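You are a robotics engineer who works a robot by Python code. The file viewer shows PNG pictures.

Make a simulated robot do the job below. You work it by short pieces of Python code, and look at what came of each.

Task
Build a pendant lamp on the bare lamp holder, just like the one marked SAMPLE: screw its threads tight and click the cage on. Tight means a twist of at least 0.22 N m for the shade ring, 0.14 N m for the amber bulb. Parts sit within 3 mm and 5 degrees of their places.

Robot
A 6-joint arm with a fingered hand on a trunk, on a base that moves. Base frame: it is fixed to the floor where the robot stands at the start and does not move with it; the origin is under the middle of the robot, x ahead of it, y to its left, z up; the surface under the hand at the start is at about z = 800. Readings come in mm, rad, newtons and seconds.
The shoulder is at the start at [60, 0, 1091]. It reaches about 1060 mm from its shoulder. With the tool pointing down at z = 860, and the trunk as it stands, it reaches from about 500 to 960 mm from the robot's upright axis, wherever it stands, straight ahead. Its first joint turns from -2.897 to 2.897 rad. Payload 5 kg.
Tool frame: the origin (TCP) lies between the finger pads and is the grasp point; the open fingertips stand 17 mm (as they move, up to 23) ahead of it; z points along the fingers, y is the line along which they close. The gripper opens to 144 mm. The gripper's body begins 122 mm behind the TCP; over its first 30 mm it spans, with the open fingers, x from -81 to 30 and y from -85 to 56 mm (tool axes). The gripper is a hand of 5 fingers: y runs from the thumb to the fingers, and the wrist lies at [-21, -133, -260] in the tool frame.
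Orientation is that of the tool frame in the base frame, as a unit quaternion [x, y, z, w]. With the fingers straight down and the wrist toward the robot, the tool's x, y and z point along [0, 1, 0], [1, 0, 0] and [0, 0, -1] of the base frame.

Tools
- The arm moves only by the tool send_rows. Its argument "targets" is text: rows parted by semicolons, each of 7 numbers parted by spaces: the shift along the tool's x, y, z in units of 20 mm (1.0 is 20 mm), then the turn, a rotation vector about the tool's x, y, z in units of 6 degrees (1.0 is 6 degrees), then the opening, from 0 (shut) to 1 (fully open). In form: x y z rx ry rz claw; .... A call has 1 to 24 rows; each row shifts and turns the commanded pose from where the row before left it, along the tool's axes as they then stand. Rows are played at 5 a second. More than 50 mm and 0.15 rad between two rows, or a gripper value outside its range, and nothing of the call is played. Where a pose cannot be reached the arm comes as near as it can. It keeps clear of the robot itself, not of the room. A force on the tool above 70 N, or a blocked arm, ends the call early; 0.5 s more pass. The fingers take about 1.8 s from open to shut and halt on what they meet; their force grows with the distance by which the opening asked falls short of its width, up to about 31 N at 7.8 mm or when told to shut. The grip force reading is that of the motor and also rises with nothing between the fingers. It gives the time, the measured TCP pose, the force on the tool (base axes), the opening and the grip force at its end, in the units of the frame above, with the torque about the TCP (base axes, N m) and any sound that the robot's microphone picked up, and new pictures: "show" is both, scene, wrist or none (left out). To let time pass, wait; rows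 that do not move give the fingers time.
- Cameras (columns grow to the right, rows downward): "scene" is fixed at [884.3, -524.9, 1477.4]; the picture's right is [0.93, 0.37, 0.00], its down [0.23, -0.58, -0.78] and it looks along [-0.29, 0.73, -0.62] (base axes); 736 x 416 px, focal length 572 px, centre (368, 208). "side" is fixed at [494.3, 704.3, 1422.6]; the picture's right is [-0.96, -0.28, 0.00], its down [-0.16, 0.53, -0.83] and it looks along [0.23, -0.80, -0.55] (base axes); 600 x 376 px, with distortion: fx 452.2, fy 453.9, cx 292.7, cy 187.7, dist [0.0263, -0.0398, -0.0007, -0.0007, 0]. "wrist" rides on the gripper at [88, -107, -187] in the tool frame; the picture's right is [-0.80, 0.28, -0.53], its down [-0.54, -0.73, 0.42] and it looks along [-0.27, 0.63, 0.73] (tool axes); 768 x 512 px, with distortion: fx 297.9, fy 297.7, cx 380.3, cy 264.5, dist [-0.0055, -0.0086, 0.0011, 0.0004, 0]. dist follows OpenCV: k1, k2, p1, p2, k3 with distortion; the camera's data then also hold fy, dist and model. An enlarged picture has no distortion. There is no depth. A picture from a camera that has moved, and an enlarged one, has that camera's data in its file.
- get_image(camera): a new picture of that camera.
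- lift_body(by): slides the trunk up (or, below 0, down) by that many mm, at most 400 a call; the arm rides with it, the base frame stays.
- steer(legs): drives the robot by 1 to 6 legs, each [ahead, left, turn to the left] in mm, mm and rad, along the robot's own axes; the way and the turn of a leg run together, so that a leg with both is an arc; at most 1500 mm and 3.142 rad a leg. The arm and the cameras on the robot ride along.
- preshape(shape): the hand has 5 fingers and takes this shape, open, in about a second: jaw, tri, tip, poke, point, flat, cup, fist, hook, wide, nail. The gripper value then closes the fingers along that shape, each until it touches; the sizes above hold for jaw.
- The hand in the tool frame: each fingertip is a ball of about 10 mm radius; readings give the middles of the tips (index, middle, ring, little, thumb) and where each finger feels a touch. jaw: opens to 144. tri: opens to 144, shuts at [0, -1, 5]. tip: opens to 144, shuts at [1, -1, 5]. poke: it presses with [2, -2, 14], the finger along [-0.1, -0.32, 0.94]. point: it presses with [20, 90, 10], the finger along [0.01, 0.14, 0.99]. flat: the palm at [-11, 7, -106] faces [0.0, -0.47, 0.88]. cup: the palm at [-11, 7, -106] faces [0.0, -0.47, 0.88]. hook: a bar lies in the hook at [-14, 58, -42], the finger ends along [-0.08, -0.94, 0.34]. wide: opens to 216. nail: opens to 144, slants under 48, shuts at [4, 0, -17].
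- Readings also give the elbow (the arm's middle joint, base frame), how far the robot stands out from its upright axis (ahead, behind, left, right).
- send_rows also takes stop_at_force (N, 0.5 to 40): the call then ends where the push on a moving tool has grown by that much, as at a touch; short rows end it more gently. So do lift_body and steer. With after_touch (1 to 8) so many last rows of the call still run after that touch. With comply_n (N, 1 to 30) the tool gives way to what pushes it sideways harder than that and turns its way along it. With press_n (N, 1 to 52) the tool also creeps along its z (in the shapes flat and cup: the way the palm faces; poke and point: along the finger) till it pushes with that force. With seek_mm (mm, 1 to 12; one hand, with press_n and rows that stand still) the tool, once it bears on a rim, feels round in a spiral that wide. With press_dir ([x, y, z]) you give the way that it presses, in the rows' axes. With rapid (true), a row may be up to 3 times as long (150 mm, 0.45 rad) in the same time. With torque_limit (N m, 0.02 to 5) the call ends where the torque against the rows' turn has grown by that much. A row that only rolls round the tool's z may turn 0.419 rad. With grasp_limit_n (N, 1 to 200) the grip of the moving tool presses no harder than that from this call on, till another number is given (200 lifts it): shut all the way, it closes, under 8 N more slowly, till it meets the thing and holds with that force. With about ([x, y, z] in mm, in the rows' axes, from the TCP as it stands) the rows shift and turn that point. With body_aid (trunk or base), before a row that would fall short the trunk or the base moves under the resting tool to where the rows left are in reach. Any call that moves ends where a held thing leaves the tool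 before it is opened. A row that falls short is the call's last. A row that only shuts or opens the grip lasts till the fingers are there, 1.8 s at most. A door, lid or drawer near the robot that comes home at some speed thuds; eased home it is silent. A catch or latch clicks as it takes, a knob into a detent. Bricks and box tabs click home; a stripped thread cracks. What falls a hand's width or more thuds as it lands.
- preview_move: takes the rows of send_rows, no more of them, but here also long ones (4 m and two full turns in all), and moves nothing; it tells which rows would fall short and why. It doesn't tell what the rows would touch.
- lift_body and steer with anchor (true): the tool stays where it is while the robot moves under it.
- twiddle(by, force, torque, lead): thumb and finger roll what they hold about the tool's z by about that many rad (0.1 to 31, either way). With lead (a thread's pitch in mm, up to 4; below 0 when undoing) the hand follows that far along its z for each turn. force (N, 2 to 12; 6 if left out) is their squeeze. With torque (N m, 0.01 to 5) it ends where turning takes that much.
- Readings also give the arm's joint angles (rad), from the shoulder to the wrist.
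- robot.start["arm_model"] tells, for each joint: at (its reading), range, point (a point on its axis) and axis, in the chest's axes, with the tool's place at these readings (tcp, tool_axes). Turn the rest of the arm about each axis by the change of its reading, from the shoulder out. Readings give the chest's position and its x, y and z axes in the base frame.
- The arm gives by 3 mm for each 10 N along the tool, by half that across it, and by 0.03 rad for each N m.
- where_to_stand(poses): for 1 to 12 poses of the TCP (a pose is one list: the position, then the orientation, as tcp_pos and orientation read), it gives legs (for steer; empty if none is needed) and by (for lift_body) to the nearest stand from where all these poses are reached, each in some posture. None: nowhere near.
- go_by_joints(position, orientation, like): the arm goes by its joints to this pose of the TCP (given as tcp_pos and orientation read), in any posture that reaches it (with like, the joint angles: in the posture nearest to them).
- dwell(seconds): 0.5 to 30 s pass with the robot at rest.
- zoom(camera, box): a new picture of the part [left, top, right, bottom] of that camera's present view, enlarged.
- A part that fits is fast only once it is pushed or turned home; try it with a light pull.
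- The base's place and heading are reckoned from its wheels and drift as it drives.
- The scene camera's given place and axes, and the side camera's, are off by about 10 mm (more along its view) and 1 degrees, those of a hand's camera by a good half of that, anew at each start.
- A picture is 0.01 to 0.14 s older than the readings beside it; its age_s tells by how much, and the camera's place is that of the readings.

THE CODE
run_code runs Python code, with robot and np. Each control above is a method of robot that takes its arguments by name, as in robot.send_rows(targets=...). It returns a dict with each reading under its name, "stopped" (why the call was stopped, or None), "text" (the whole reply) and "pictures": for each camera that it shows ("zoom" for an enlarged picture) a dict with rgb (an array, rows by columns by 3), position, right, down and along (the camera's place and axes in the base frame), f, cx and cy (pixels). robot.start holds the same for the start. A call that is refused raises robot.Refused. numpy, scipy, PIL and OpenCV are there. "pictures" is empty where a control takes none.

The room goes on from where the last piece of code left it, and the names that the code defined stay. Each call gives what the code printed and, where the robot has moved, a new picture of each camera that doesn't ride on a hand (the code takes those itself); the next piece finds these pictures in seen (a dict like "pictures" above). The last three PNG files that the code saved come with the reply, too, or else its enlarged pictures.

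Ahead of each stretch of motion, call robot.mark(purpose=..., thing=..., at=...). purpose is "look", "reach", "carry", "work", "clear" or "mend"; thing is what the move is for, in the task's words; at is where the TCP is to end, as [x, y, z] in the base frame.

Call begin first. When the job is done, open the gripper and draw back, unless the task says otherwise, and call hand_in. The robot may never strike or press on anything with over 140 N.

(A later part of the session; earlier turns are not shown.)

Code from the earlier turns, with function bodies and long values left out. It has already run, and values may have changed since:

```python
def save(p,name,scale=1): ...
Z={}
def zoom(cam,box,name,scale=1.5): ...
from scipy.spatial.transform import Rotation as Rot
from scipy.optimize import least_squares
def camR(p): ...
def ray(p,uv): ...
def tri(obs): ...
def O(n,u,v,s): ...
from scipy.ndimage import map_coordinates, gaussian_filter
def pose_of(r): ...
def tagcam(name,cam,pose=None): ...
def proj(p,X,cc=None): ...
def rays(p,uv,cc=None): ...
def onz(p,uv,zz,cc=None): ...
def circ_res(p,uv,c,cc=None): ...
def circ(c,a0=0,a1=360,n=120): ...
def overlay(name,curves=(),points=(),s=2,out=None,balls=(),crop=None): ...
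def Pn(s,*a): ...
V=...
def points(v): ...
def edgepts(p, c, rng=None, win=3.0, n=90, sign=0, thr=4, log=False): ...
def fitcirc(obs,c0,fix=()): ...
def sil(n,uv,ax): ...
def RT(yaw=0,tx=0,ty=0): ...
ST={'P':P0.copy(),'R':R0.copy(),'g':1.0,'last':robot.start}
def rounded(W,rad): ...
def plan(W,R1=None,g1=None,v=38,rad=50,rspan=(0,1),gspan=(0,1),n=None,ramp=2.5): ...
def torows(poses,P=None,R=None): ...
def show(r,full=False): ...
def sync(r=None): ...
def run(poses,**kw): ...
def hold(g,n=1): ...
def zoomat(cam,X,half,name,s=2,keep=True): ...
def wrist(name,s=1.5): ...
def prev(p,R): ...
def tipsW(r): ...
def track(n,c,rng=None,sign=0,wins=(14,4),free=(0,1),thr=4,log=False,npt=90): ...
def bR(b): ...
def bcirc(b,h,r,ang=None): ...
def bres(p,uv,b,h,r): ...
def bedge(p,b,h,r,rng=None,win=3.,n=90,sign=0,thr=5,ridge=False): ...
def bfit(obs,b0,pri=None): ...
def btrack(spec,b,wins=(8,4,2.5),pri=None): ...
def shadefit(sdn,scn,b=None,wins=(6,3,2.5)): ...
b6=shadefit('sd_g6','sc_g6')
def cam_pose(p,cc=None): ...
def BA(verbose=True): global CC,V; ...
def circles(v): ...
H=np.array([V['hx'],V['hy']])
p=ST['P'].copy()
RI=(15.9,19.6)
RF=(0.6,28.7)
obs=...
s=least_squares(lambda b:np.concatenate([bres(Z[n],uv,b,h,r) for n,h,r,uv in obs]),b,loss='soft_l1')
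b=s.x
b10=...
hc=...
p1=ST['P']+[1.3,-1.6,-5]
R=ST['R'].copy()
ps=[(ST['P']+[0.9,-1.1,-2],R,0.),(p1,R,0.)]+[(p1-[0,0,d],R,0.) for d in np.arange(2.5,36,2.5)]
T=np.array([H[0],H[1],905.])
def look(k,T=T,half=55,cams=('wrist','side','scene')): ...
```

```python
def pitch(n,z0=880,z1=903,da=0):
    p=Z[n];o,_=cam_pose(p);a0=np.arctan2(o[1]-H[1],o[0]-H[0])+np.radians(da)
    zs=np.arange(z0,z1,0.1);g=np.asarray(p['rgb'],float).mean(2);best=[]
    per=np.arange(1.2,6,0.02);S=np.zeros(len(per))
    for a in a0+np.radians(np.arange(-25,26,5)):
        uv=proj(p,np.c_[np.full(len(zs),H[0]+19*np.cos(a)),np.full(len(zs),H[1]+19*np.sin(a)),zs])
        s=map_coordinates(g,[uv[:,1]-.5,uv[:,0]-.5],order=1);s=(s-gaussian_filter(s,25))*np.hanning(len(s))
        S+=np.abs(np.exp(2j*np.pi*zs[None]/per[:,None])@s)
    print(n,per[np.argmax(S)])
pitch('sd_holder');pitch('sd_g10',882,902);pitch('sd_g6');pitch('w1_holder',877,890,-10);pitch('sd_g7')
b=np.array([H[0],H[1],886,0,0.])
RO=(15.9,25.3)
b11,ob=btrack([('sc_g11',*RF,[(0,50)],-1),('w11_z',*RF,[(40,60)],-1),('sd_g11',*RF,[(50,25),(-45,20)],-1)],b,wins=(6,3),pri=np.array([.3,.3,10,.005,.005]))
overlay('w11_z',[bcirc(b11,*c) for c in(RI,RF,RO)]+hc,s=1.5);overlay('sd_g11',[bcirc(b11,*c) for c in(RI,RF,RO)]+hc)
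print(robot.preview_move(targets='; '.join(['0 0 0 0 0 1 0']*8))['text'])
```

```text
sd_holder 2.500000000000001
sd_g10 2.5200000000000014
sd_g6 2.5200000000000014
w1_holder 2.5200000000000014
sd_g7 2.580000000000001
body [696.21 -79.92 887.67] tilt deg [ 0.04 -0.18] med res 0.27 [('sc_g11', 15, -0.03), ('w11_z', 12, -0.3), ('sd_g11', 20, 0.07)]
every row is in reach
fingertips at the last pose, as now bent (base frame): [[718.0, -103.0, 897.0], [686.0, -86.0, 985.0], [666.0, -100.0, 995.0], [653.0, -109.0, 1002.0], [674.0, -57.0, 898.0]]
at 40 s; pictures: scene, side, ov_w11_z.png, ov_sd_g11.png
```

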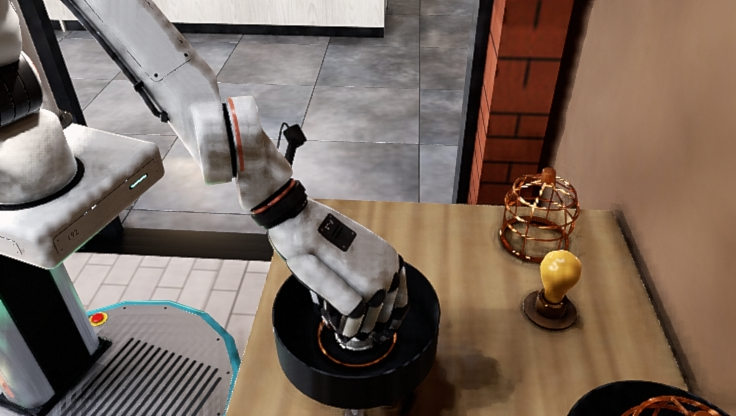

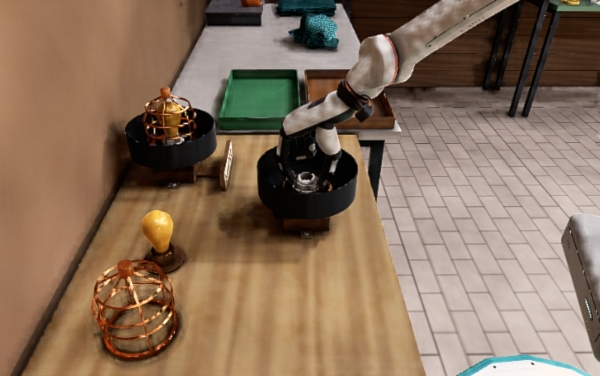

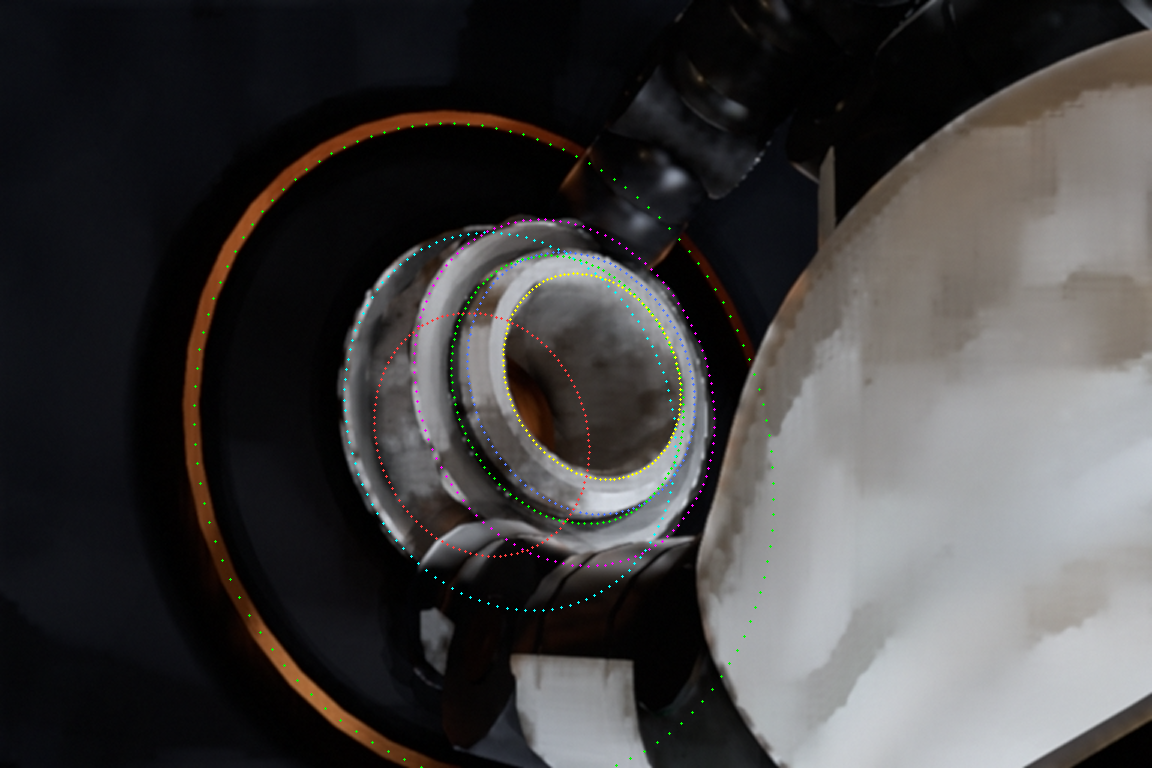

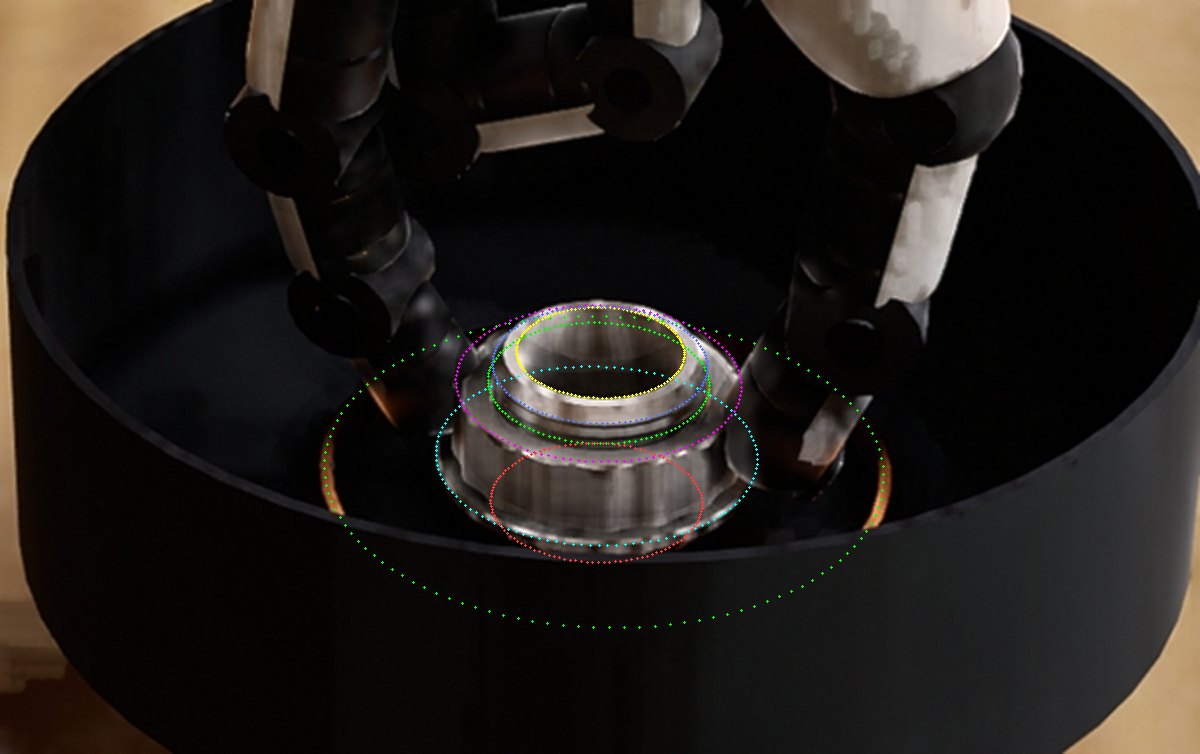

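```python
robot.mark(purpose='work',thing='shade ring',at=[696,-80,893])
p=ST['P'].copy();R=ST['R'].copy()
ps=[(p+np.array([-0.6,0.9,-0.4])*u,R@Rot.from_rotvec([0,0,np.radians(30*u)]).as_matrix(),0.) for u in [.06,.18,.34,.5,.66,.82,.94,1,1,1]]
r=run(ps,torque_limit=0.2)
look(12,cams=('wrist','side'))
```

```text
clock: 42.5 | tcp_pos: [696.8, -80.8, 901.7] | ft_force: [0.2, -2.5, 1.9] | mean force: [-0.27, -2.48, 1.81] | torque: [-0.05, -0.07, 0.05] | width: 44.9 | gripper_force: 14.9 | fingertips: [[-0.7, 31.1, 4.3], [-11.9, -1.9, -82.8], [-35.7, -5.3, -93.5], [-51.9, -8.2, -100.2], [-0.9, -33.1, 3.7]] | touch: [[-1.2, 24.0, 4.8], -, -, -, [0.3, -25.4, 4.0]] | joints allow a turn about the tool's z of: [2.269, -0.175]
   off cmd [ 0.3 -0.4  0.2] rot(base,deg) [-0.08 -0.08  0.1 ] q [ 0.06  0.4   0.    1.88 -0.92  0.43  1.04]
at 43 s; pictures: scene, side, w12_z.png, sd_g12.png
```

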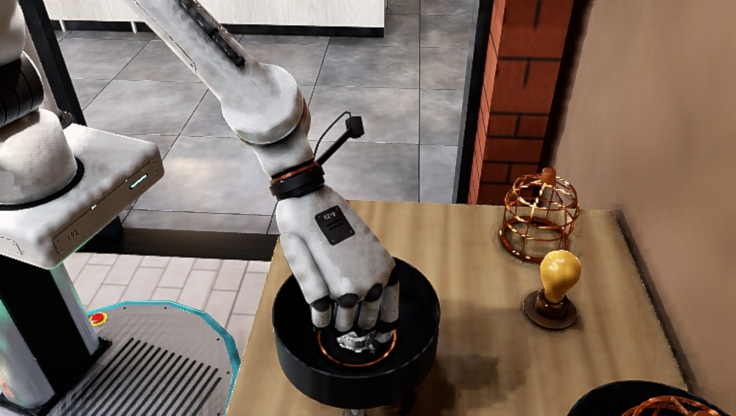

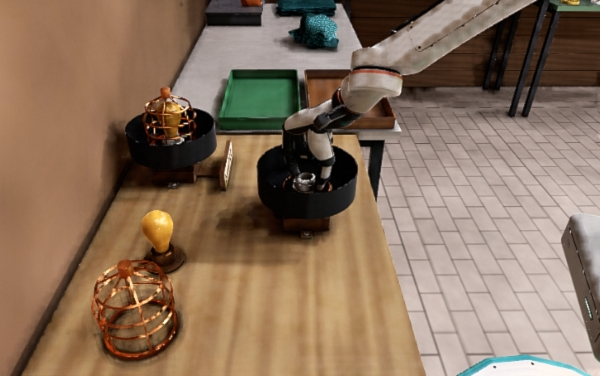

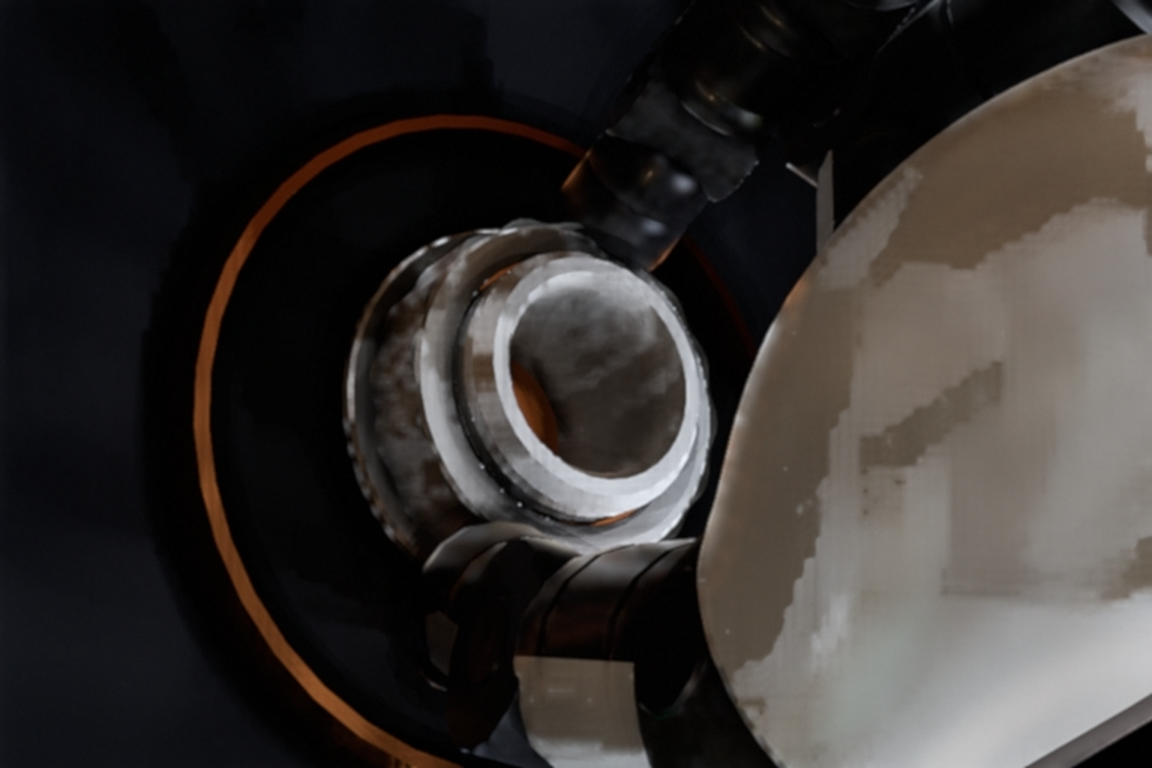

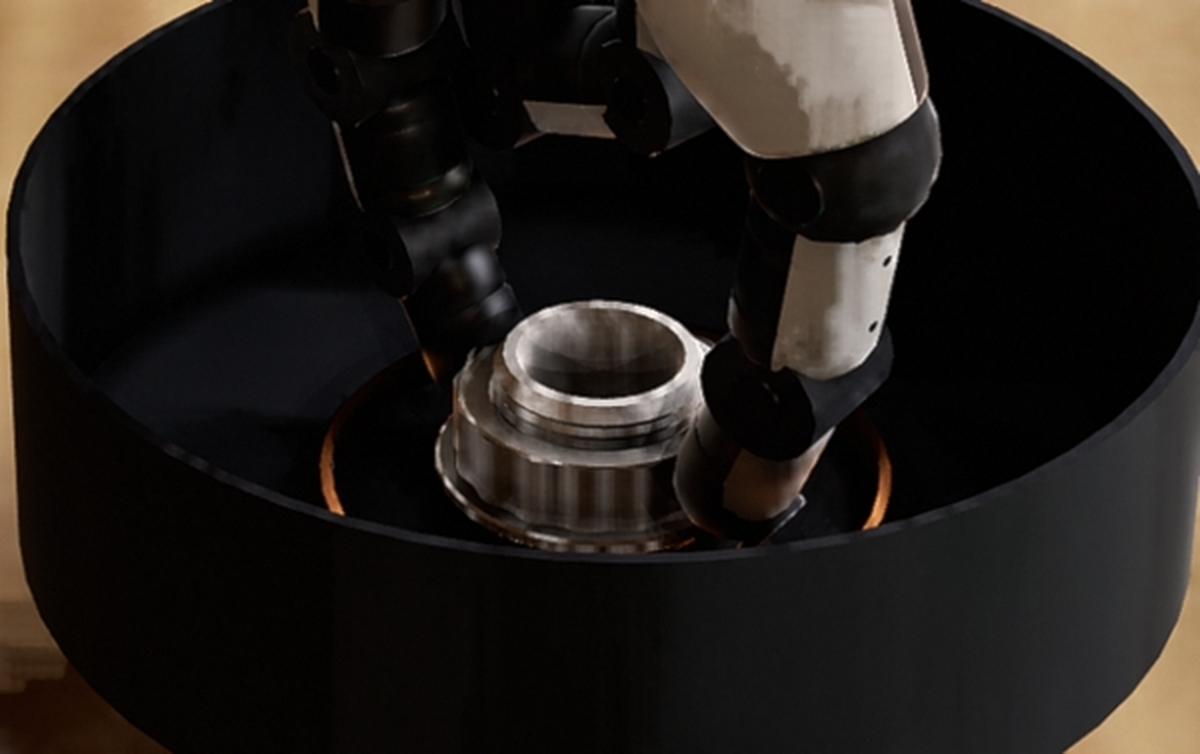

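```python
r=robot.twiddle(by=6.28,force=8,torque=0.3,lead=2.5);show(r,True);sync(r)
look(13,cams=('wrist','side','scene'))
```

```text
clock: 61.1
tcp_pos: [695.0, -78.6, 899.7]
orientation: [0.865, 0.501, -0.001, -0.002]
ft_force: [-0.1, 0.0, 0.0]
torque: [0.0, -0.04, 0.01]
width: 52.7
gripper_force: 0.1
shape: tip
fingertips: [[5.9, 34.7, 6.1], [-11.8, -4.4, -72.6], [-36.4, -7.6, -83.6], [-52.4, -9.5, -93.7], [-7.1, -36.4, 4.2]]
joint angles: [0.063, 0.403, 0.0, 1.883, -0.923, 0.429, 1.045]
elbow: [235.8, -8.6, 1403.4]
trunk travel left (down, up): [-500.0, 90.0]
robot x, y, heading: [1.9, 0.8, -0.001]
stands out: [768.0, 319.0, 319.0, 319.0]
chest position: [1.5, 0.6, 1090.4]
chest axes: [[1.0, 0.0001, -0.0012], [-0.0001, 1.0, -0.0003], [0.0012, 0.0003, 1.0]]
fingers rolled: 6.231
strokes: 9
at 61 s; pictures: scene, side, w13_z.png, sd_g13.png, sc_g13.png
```

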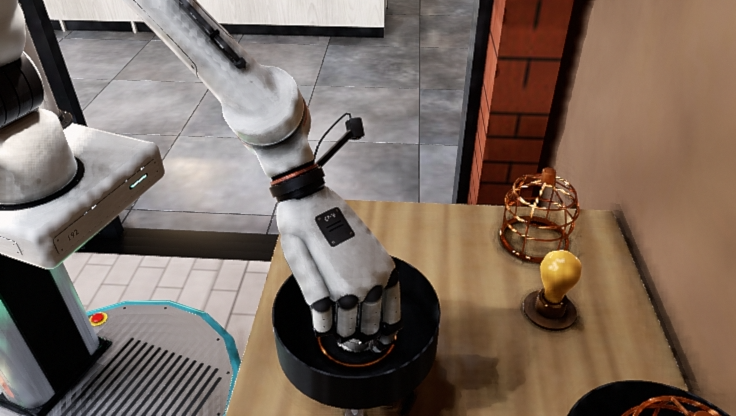

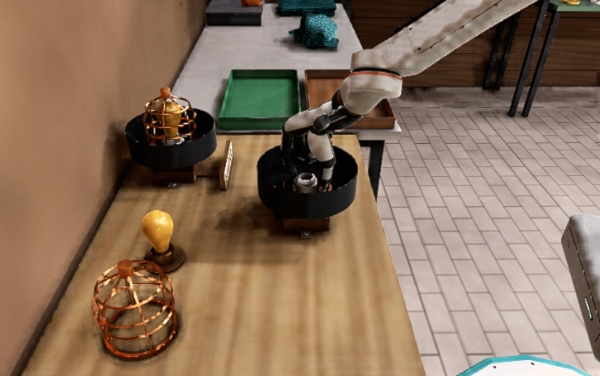

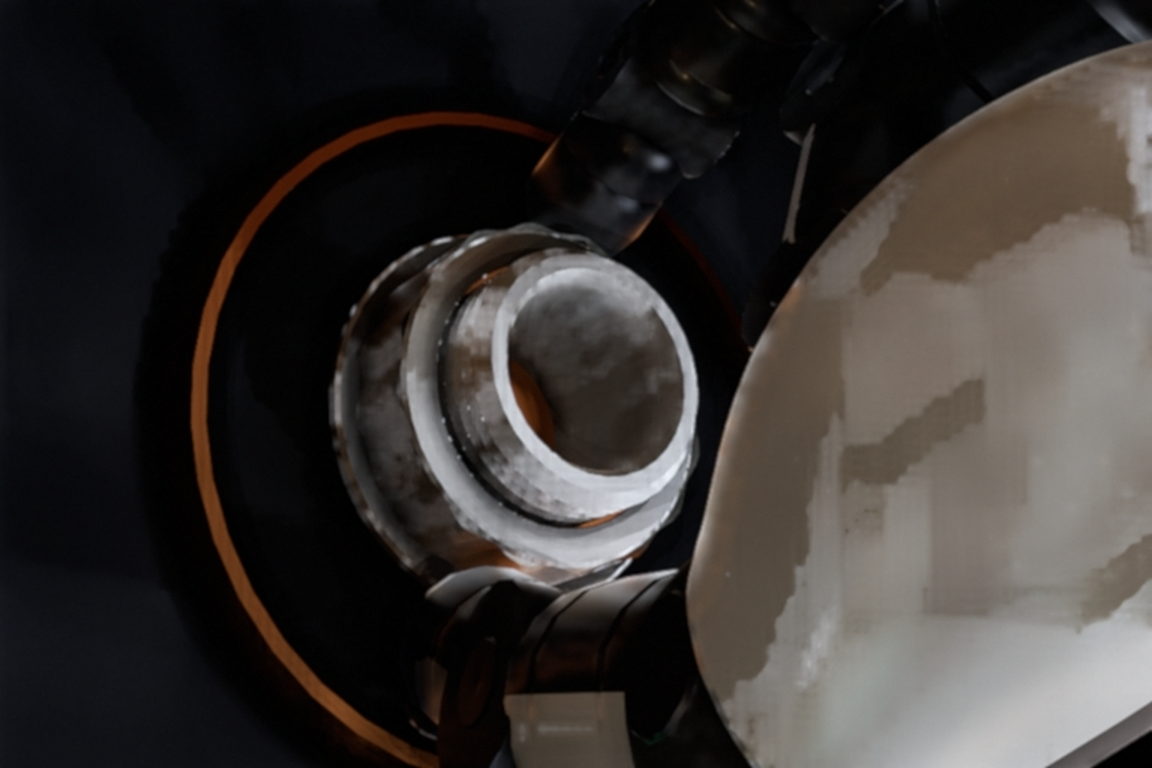

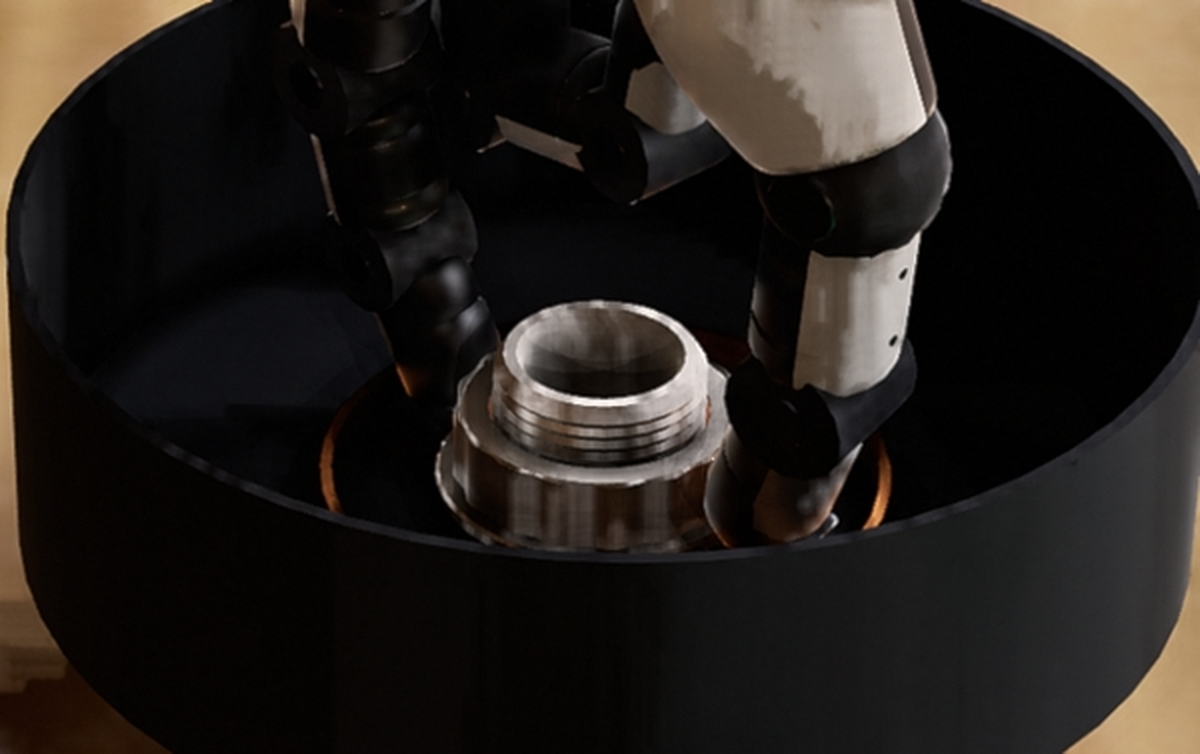

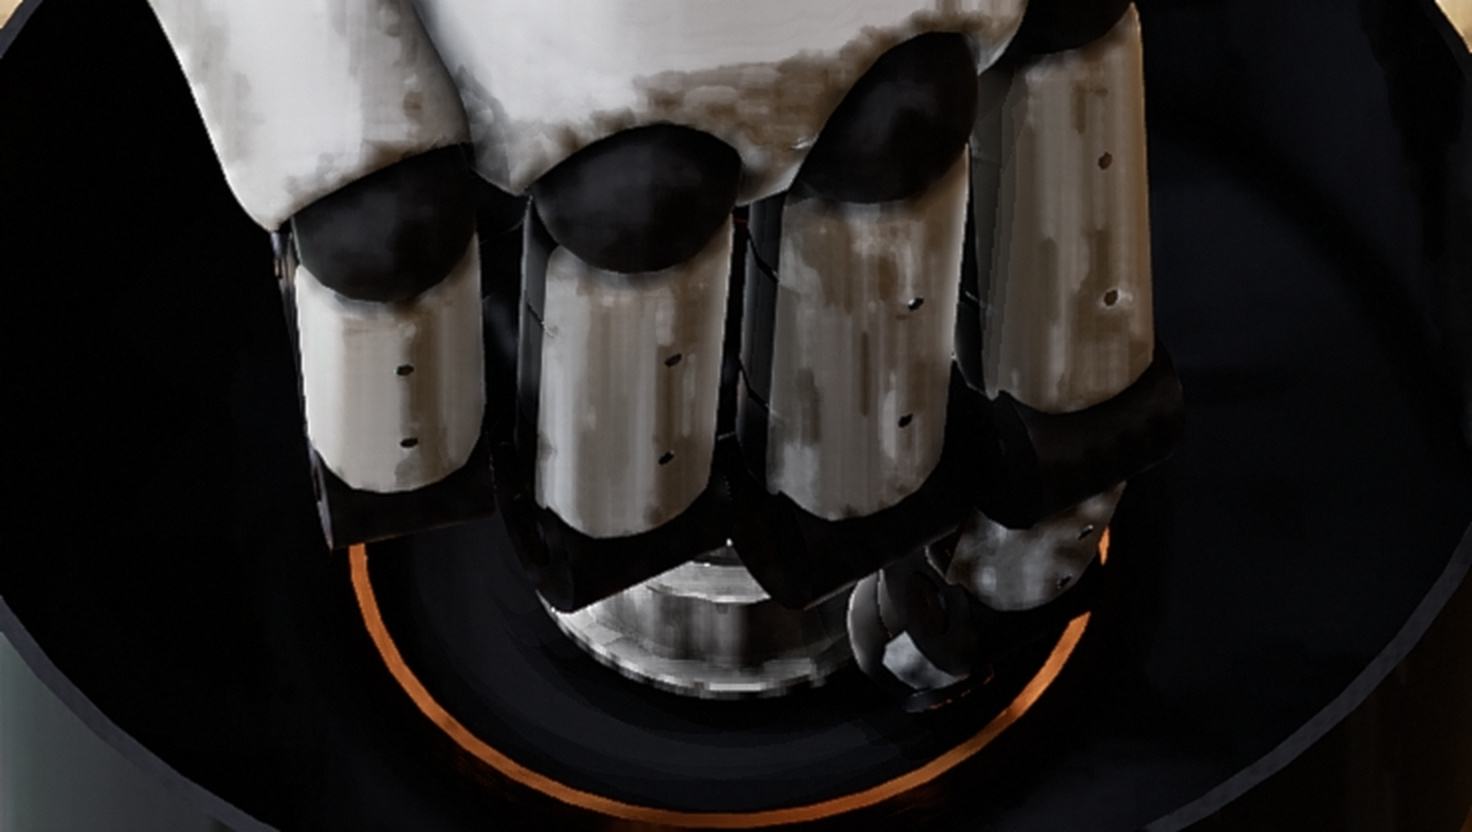

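```python
r=robot.twiddle(by=12,force=10,torque=0.32,lead=3.8);show(r,True);sync(r)
look(14,cams=('wrist','side','scene'))
```

```text
clock: 103.9
tcp_pos: [704.4, -76.6, 895.1]
orientation: [0.983, 0.182, 0.008, 0.002]
ft_force: [-1.3, 1.1, 1.2]
mean force: [0.44, 1.4, 1.18]
torque: [-0.03, 0.0, 0.01]
width: 55.9
gripper_force: 0.1
shape: tip
fingertips: [[-0.1, 36.5, 5.2], [-11.6, -6.2, -67.2], [-35.4, -10.0, -78.0], [-51.1, -11.1, -87.8], [-0.2, -40.4, 4.5]]
touch: [[5.0, 43.2, 12.2], -, -, -, [5.3, -47.5, 11.6]]
joint angles: [-0.068, 0.559, 0.0, 1.655, -1.115, 1.04, 1.532]
elbow: [283.0, 17.6, 1368.4]
trunk travel left (down, up): [-500.0, 90.0]
robot x, y, heading: [1.9, 0.8, -0.001]
stands out: [756.0, 319.0, 319.0, 319.0]
chest position: [1.6, 0.9, 1090.3]
chest axes: [[1.0, -0.0001, -0.0013], [0.0001, 1.0, -0.0005], [0.0013, 0.0005, 1.0]]
fingers rolled: 8.779
strokes: 14
stopped: the twist at the wrist rose to the torque asked for
at 104 s; pictures: scene, side, w14_z.png, sd_g14.png, sc_g14.png
```

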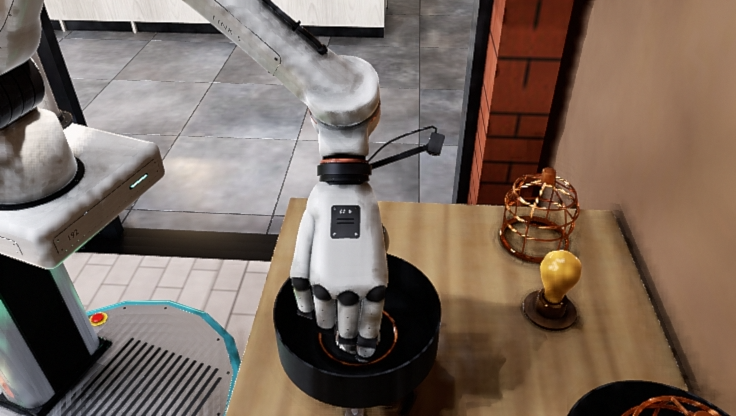

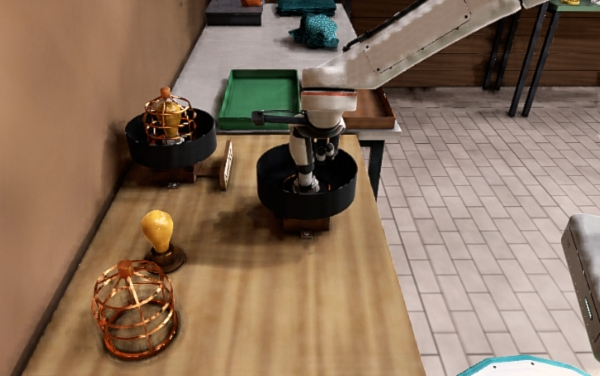

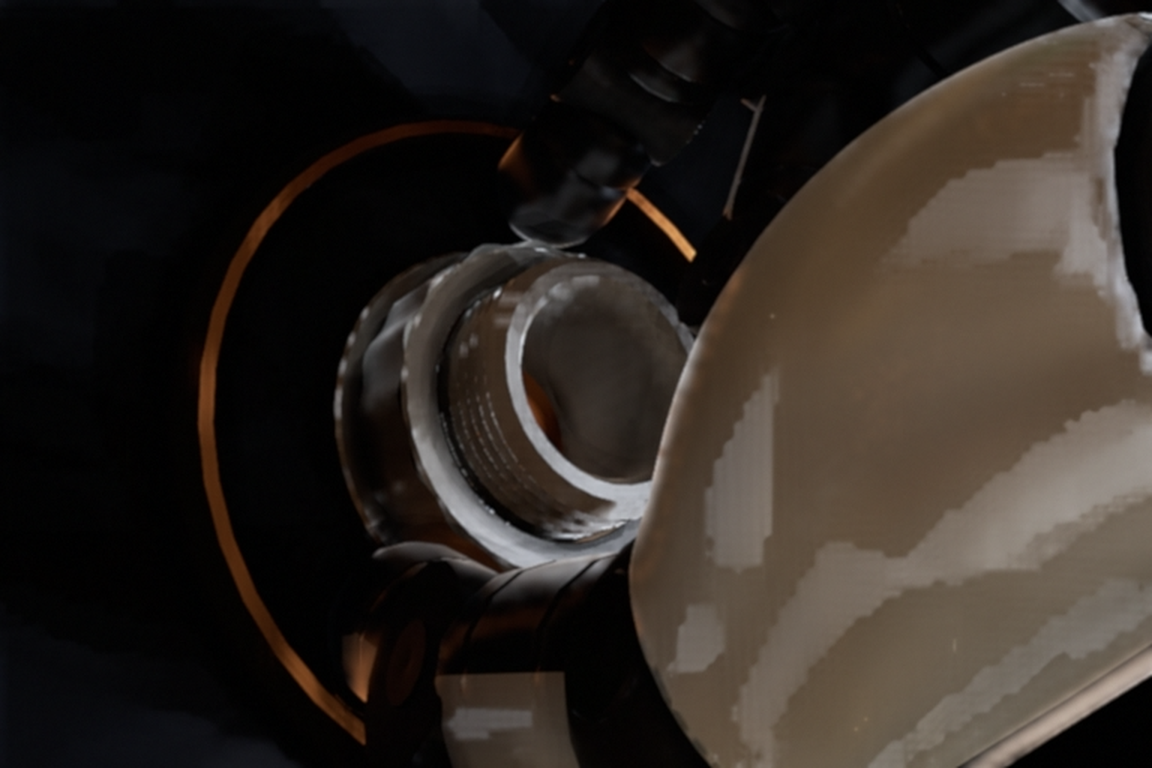

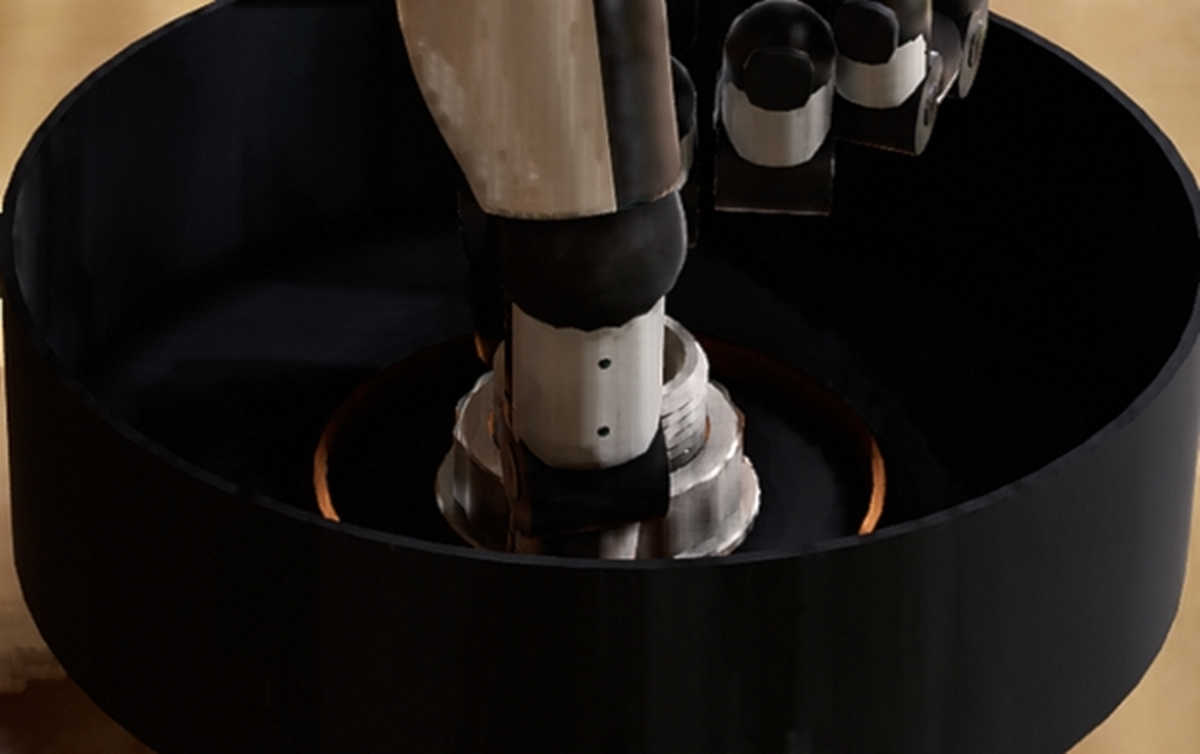

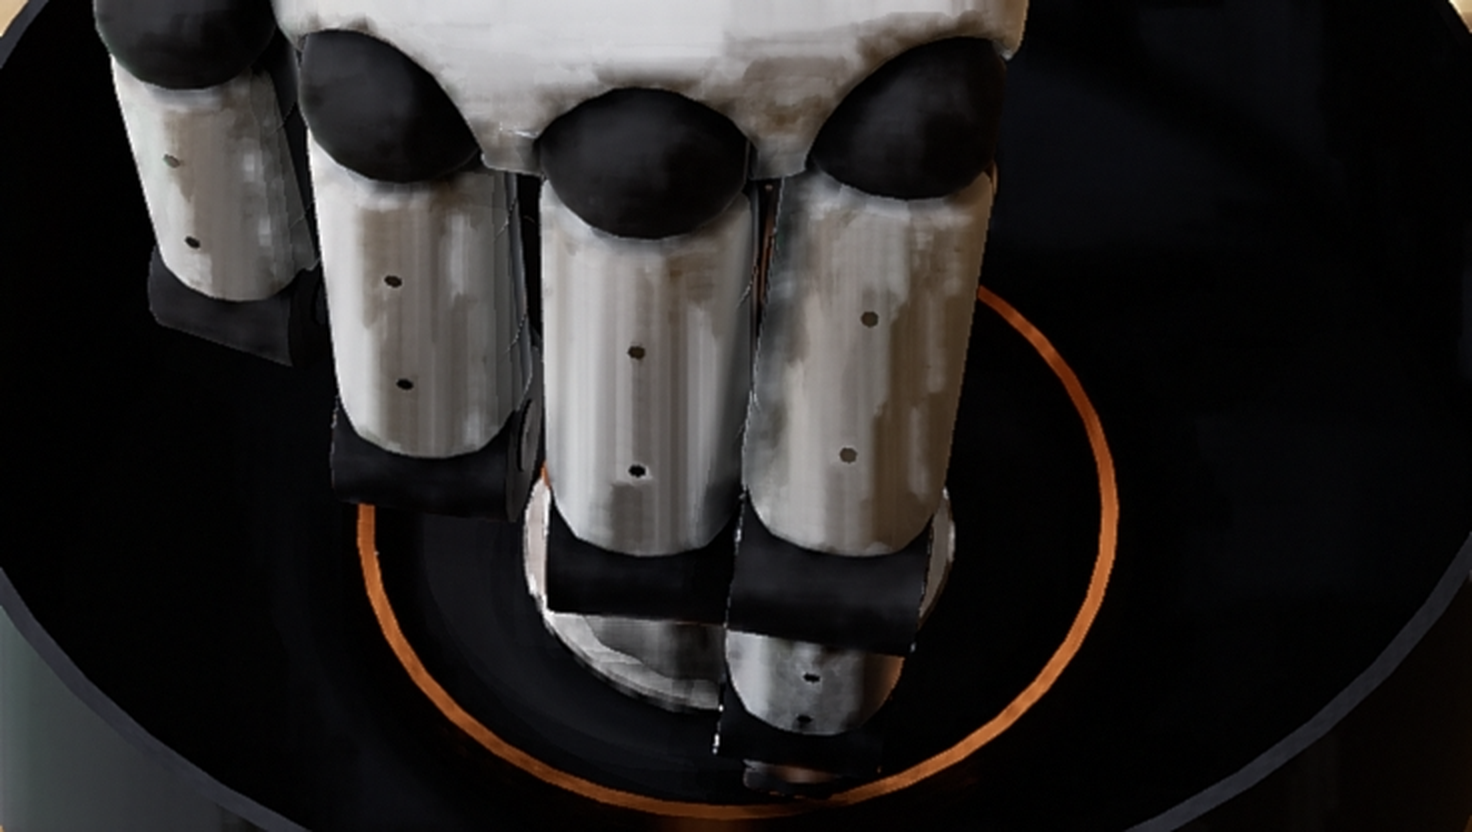

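```python
def gam(name,out=None,s=2,g=0.6,curves=(),crop=None):
    p=dict(Z[name]);p['rgb']=(255*(np.asarray(p['rgb'])/255.)**g).astype(np.uint8);overlay(p,curves,s=s,out=out or 'g_'+name+'.png',crop=crop)
for n,rg in[('sc_g11',[(0,45)]),('sc_g13',[(-10,35)]),('sc_g14',[(-25,20)])]:
    b=np.array([H[0],H[1],{'sc_g11':887,'sc_g13':883,'sc_g14':880}[n],0,0.])
    btrack([(n,*RF,rg,-1)],b,wins=(6,3),pri=np.array([.01,.01,10,.0001,.0001]))
# same measure on the table
b=np.array([V['rx'],V['ry'],V['zt'],0,0.]);btrack([('sc_g8',*RF,[(-10,35)],-1)],b,wins=(6,3),pri=np.array([.01,.01,10,.0001,.0001]));print('table',V['zt'])
zoomat('side',[H[0],H[1],900],110,'sd_s14');zoomat('scene',[H[0],H[1],900],110,'sc_s14')
b14=shadefit('sd_s14','sc_s14')
zoom('side',[150,115,200,150],'sd_sample2',2);tagcam('sd_sample2','side')
gam('sd_g14',curves=[circ((H[0],H[1],893.9,25.3)),circ((H[0],H[1],878.6,28.7))],s=4,crop=(180,130,420,300))
gam('w14_z',s=1.5)
```

```text
body [695.94 -79.84 887.4 ] tilt deg [-0.  0.] med res 0.12 [('sc_g11', 15, 0.02)]
body [695.94 -79.84 883.78] tilt deg [ 0. -0.] med res 0.07 [('sc_g13', 13, 0.06)]
body [695.94 -79.84 879.8 ] tilt deg [-0. -0.] med res 0.12 [('sc_g14', 8, 0.09)]
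body [761.75 253.7  802.4 ] tilt deg [-0. -0.] med res 0.05 [('sc_g8', 16, 0.01)]
table 801.3862373083242
body [695.29 -78.62 876.35] tilt deg [0.09 0.28] med res 0.24 [('sd_s14', 18, -0.24), ('sd_s14', 30, -0.19), ('sc_s14', 16, -0.47), ('sc_s14', 25, -0.57), ('sc_s14', 57, 0.07)]
sd_sample2 (377, 600, 3) 4890.6 1569.0 781.6
at 104 s; pictures: sd_sample2.png, g_sd_g14.png, g_w14_z.png
```

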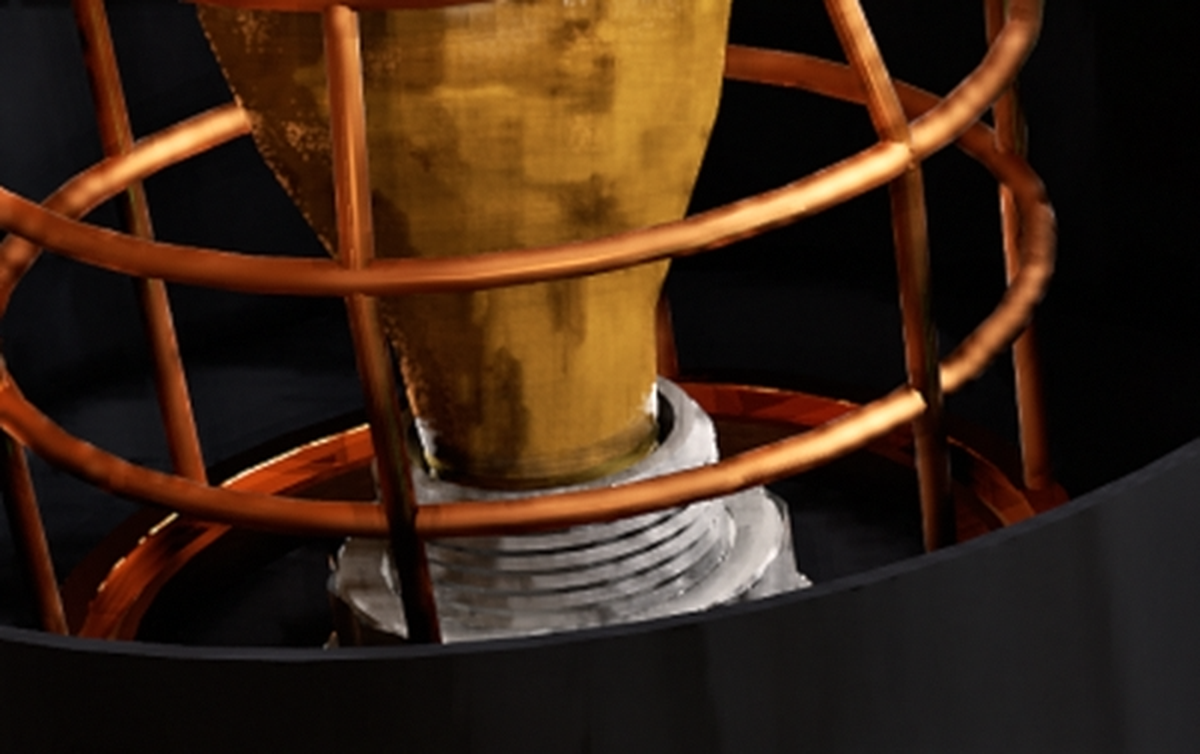

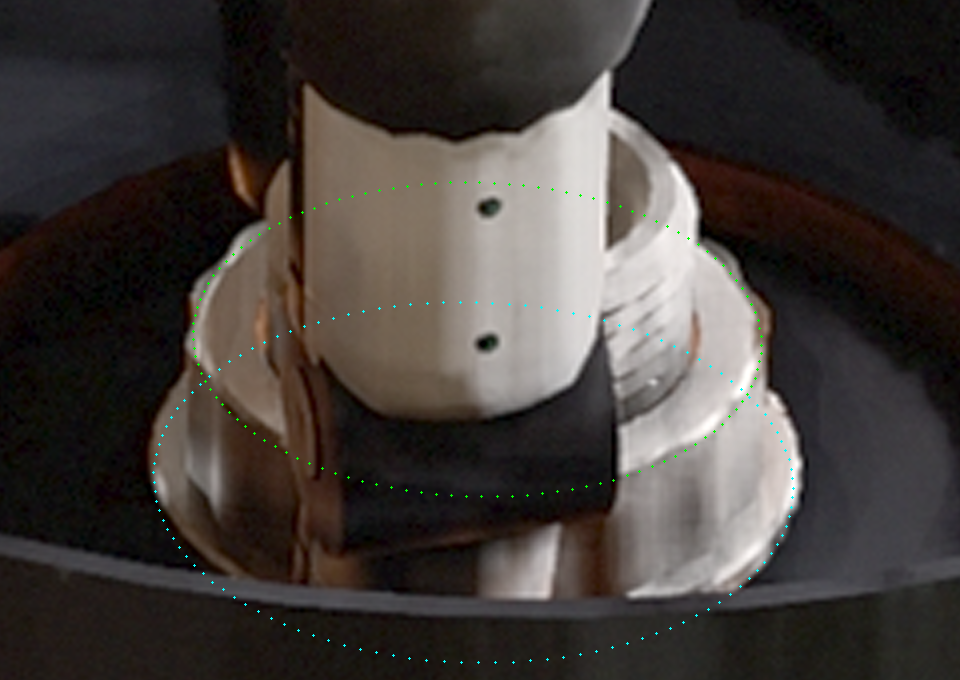

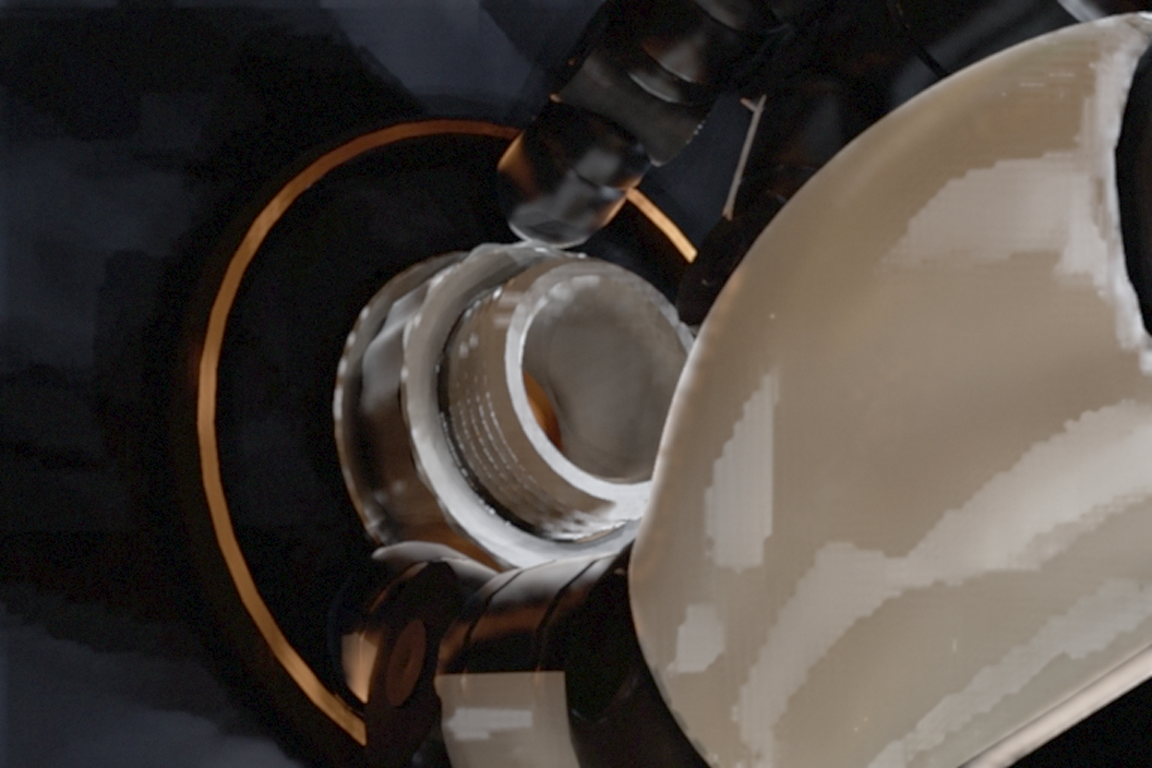

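```python
uv,c=track('w14_z',circles(V)['h_in'],rng=[(20,90)],sign=1,wins=(10,4),free=(0,1))
P,R=pose_of(ST['last']);ax=R.T@(np.array([c[0],c[1],P[2]])-P);print('axis in tool',ax,'by model',R.T@(np.r_[H,P[2]]-P))
yaw=np.degrees(np.arctan2(R[1,1],R[0,1]));print(yaw)
sync();ST['g']=55.9/144
robot.mark(purpose='work',thing='shade ring',at=[696,-80,896])
d=R@np.array([ax[0]+0.2,ax[1]+0.8,0]);d[2]=0.6
R1=RT(yaw,0)
ps=plan([P+d],R1=R1,g1=0.375,n=4)
ps+=[(P+d,R1,0.0)]*4
r=run(ps,grasp_limit_n=28)
look(15,cams=('wrist',))
```

```text
w14_z [693.73 -81.15 909.97  14.78] 31 1.18
axis in tool [-11.59   0.43  -0.17] by model [-9.05 -0.01 -0.14]
-69.02416469597998
clock: 106.7 | tcp_pos: [693.9, -83.3, 897.4] | ft_force: [-1.3, -1.9, 0.1] | mean force: [-1.13, -1.41, -0.09] | torque: [0.02, 0.03, -0.05] | width: 41.3 | gripper_force: 28.0 | fingertips: [[2.4, 27.7, 6.1], [-12.3, -5.1, -80.0], [-35.0, -8.7, -90.2], [-51.9, -9.2, -98.2], [-0.3, -34.5, 3.8]] | touch: [[1.1, 21.9, 6.3], -, -, -, [0.6, -27.5, 3.6]] | joints allow a turn about the tool's z of: [1.745, -0.873]
   off cmd [-0.3  -1.47  1.7 ] rot(base,deg) [-0.04  0.23 -0.11] q [-0.06  0.54  0.    1.68 -1.11  1.05  1.51]
at 107 s; pictures: scene, side, w15_z.png
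```

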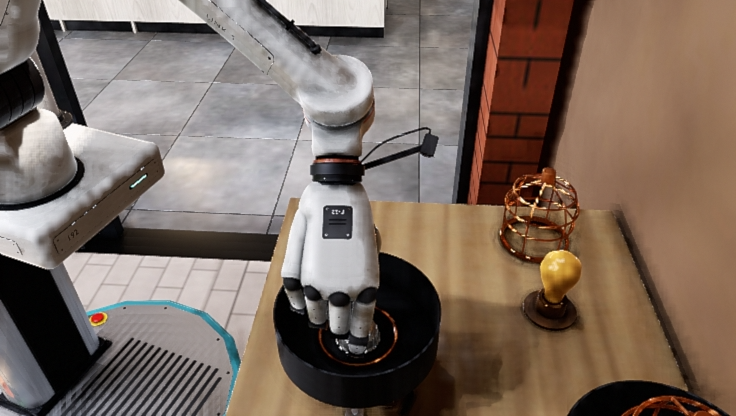

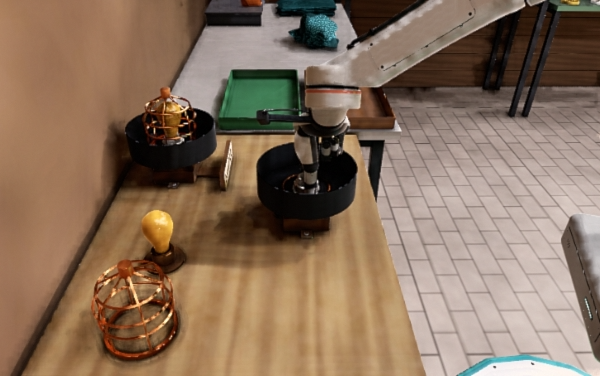

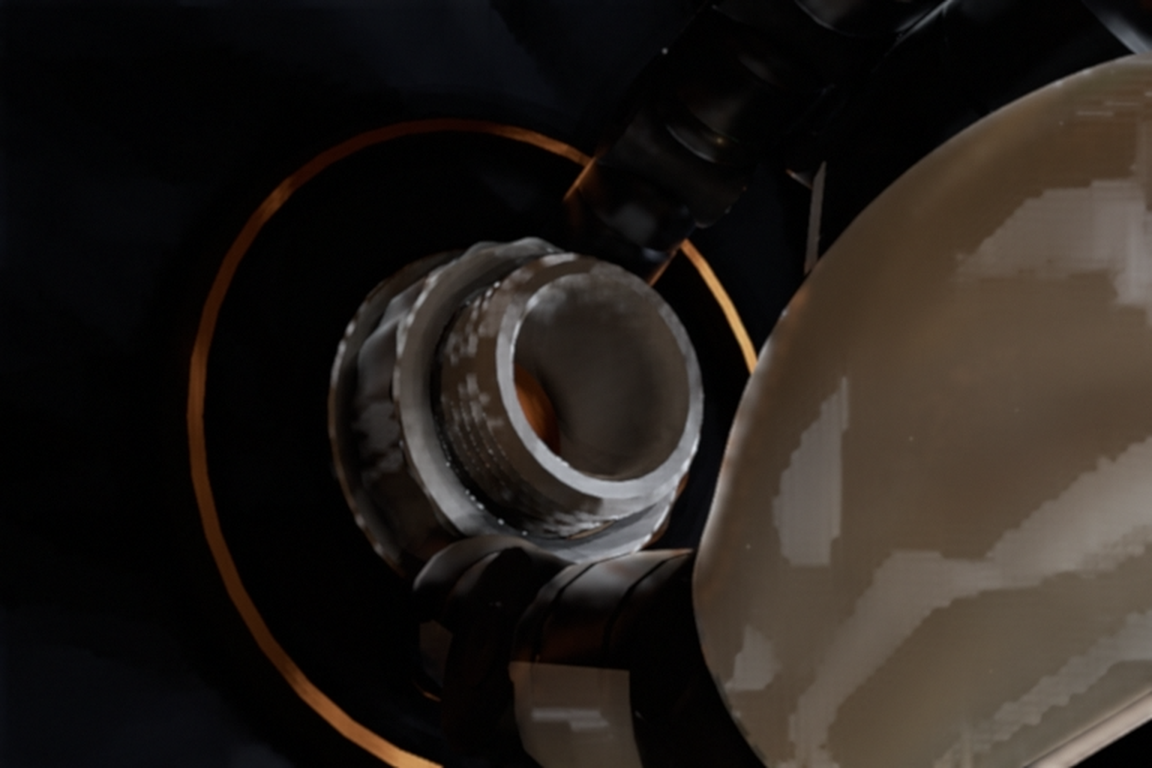

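```python
def turn(deg,n,about,g=0.,dz=0.,still=0):
    P,R=ST['P'].copy(),ST['R'].copy();c=P+R@np.array(about,float);out=[]
    for u in np.linspace(0,1,n+1)[1:]:
        D=Rot.from_euler('z',-deg*u,degrees=True).as_matrix();out.append((c+D@(P-c)-[0,0,dz*u],D@R,g))
    return out+[out[-1]]*still
yaw_of=lambda r:np.degrees(np.arctan2(*pose_of(r)[1][[1,0],1]))
y0=yaw_of(ST['last'])
r=run(turn(22,22,[0.9,-2.8,0],dz=0.2),torque_limit=0.3);print(y0,yaw_of(r))
look(16,cams=('wrist',))
```

```text
clock: 110.8 | tcp_pos: [695.7, -82.3, 895.0] | ft_force: [-0.2, 0.2, -0.4] | torque: [0.03, -0.04, 0.25] | width: 40.5 | gripper_force: 28.0 | fingertips: [[0.4, 27.4, 4.8], [-11.9, -3.8, -84.1], [-35.9, -6.7, -92.1], [-53.0, -7.4, -99.6], [-1.1, -35.0, 4.6]] | touch: [[-0.5, 22.3, 4.7], -, -, -, [0.5, -26.7, 4.0]] | joints allow a turn about the tool's z of: [1.571, -0.873] | stopped in row 11: the torque grew by the amount asked; the commanded pose is now the measured one
   off cmd [ 2.61 -0.63 -0.5 ] rot(base,deg) [ 0.23 -0.   12.84] q [-0.07  0.59  0.    1.6  -1.1   1.19  1.56]
STOP/sync: stopped in row 11: the torque grew by the amount asked; the commanded pose is now the measured one
-69.13403224358449 -78.17981243074333
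at 111 s; pictures: scene, side, w16_z.png
```

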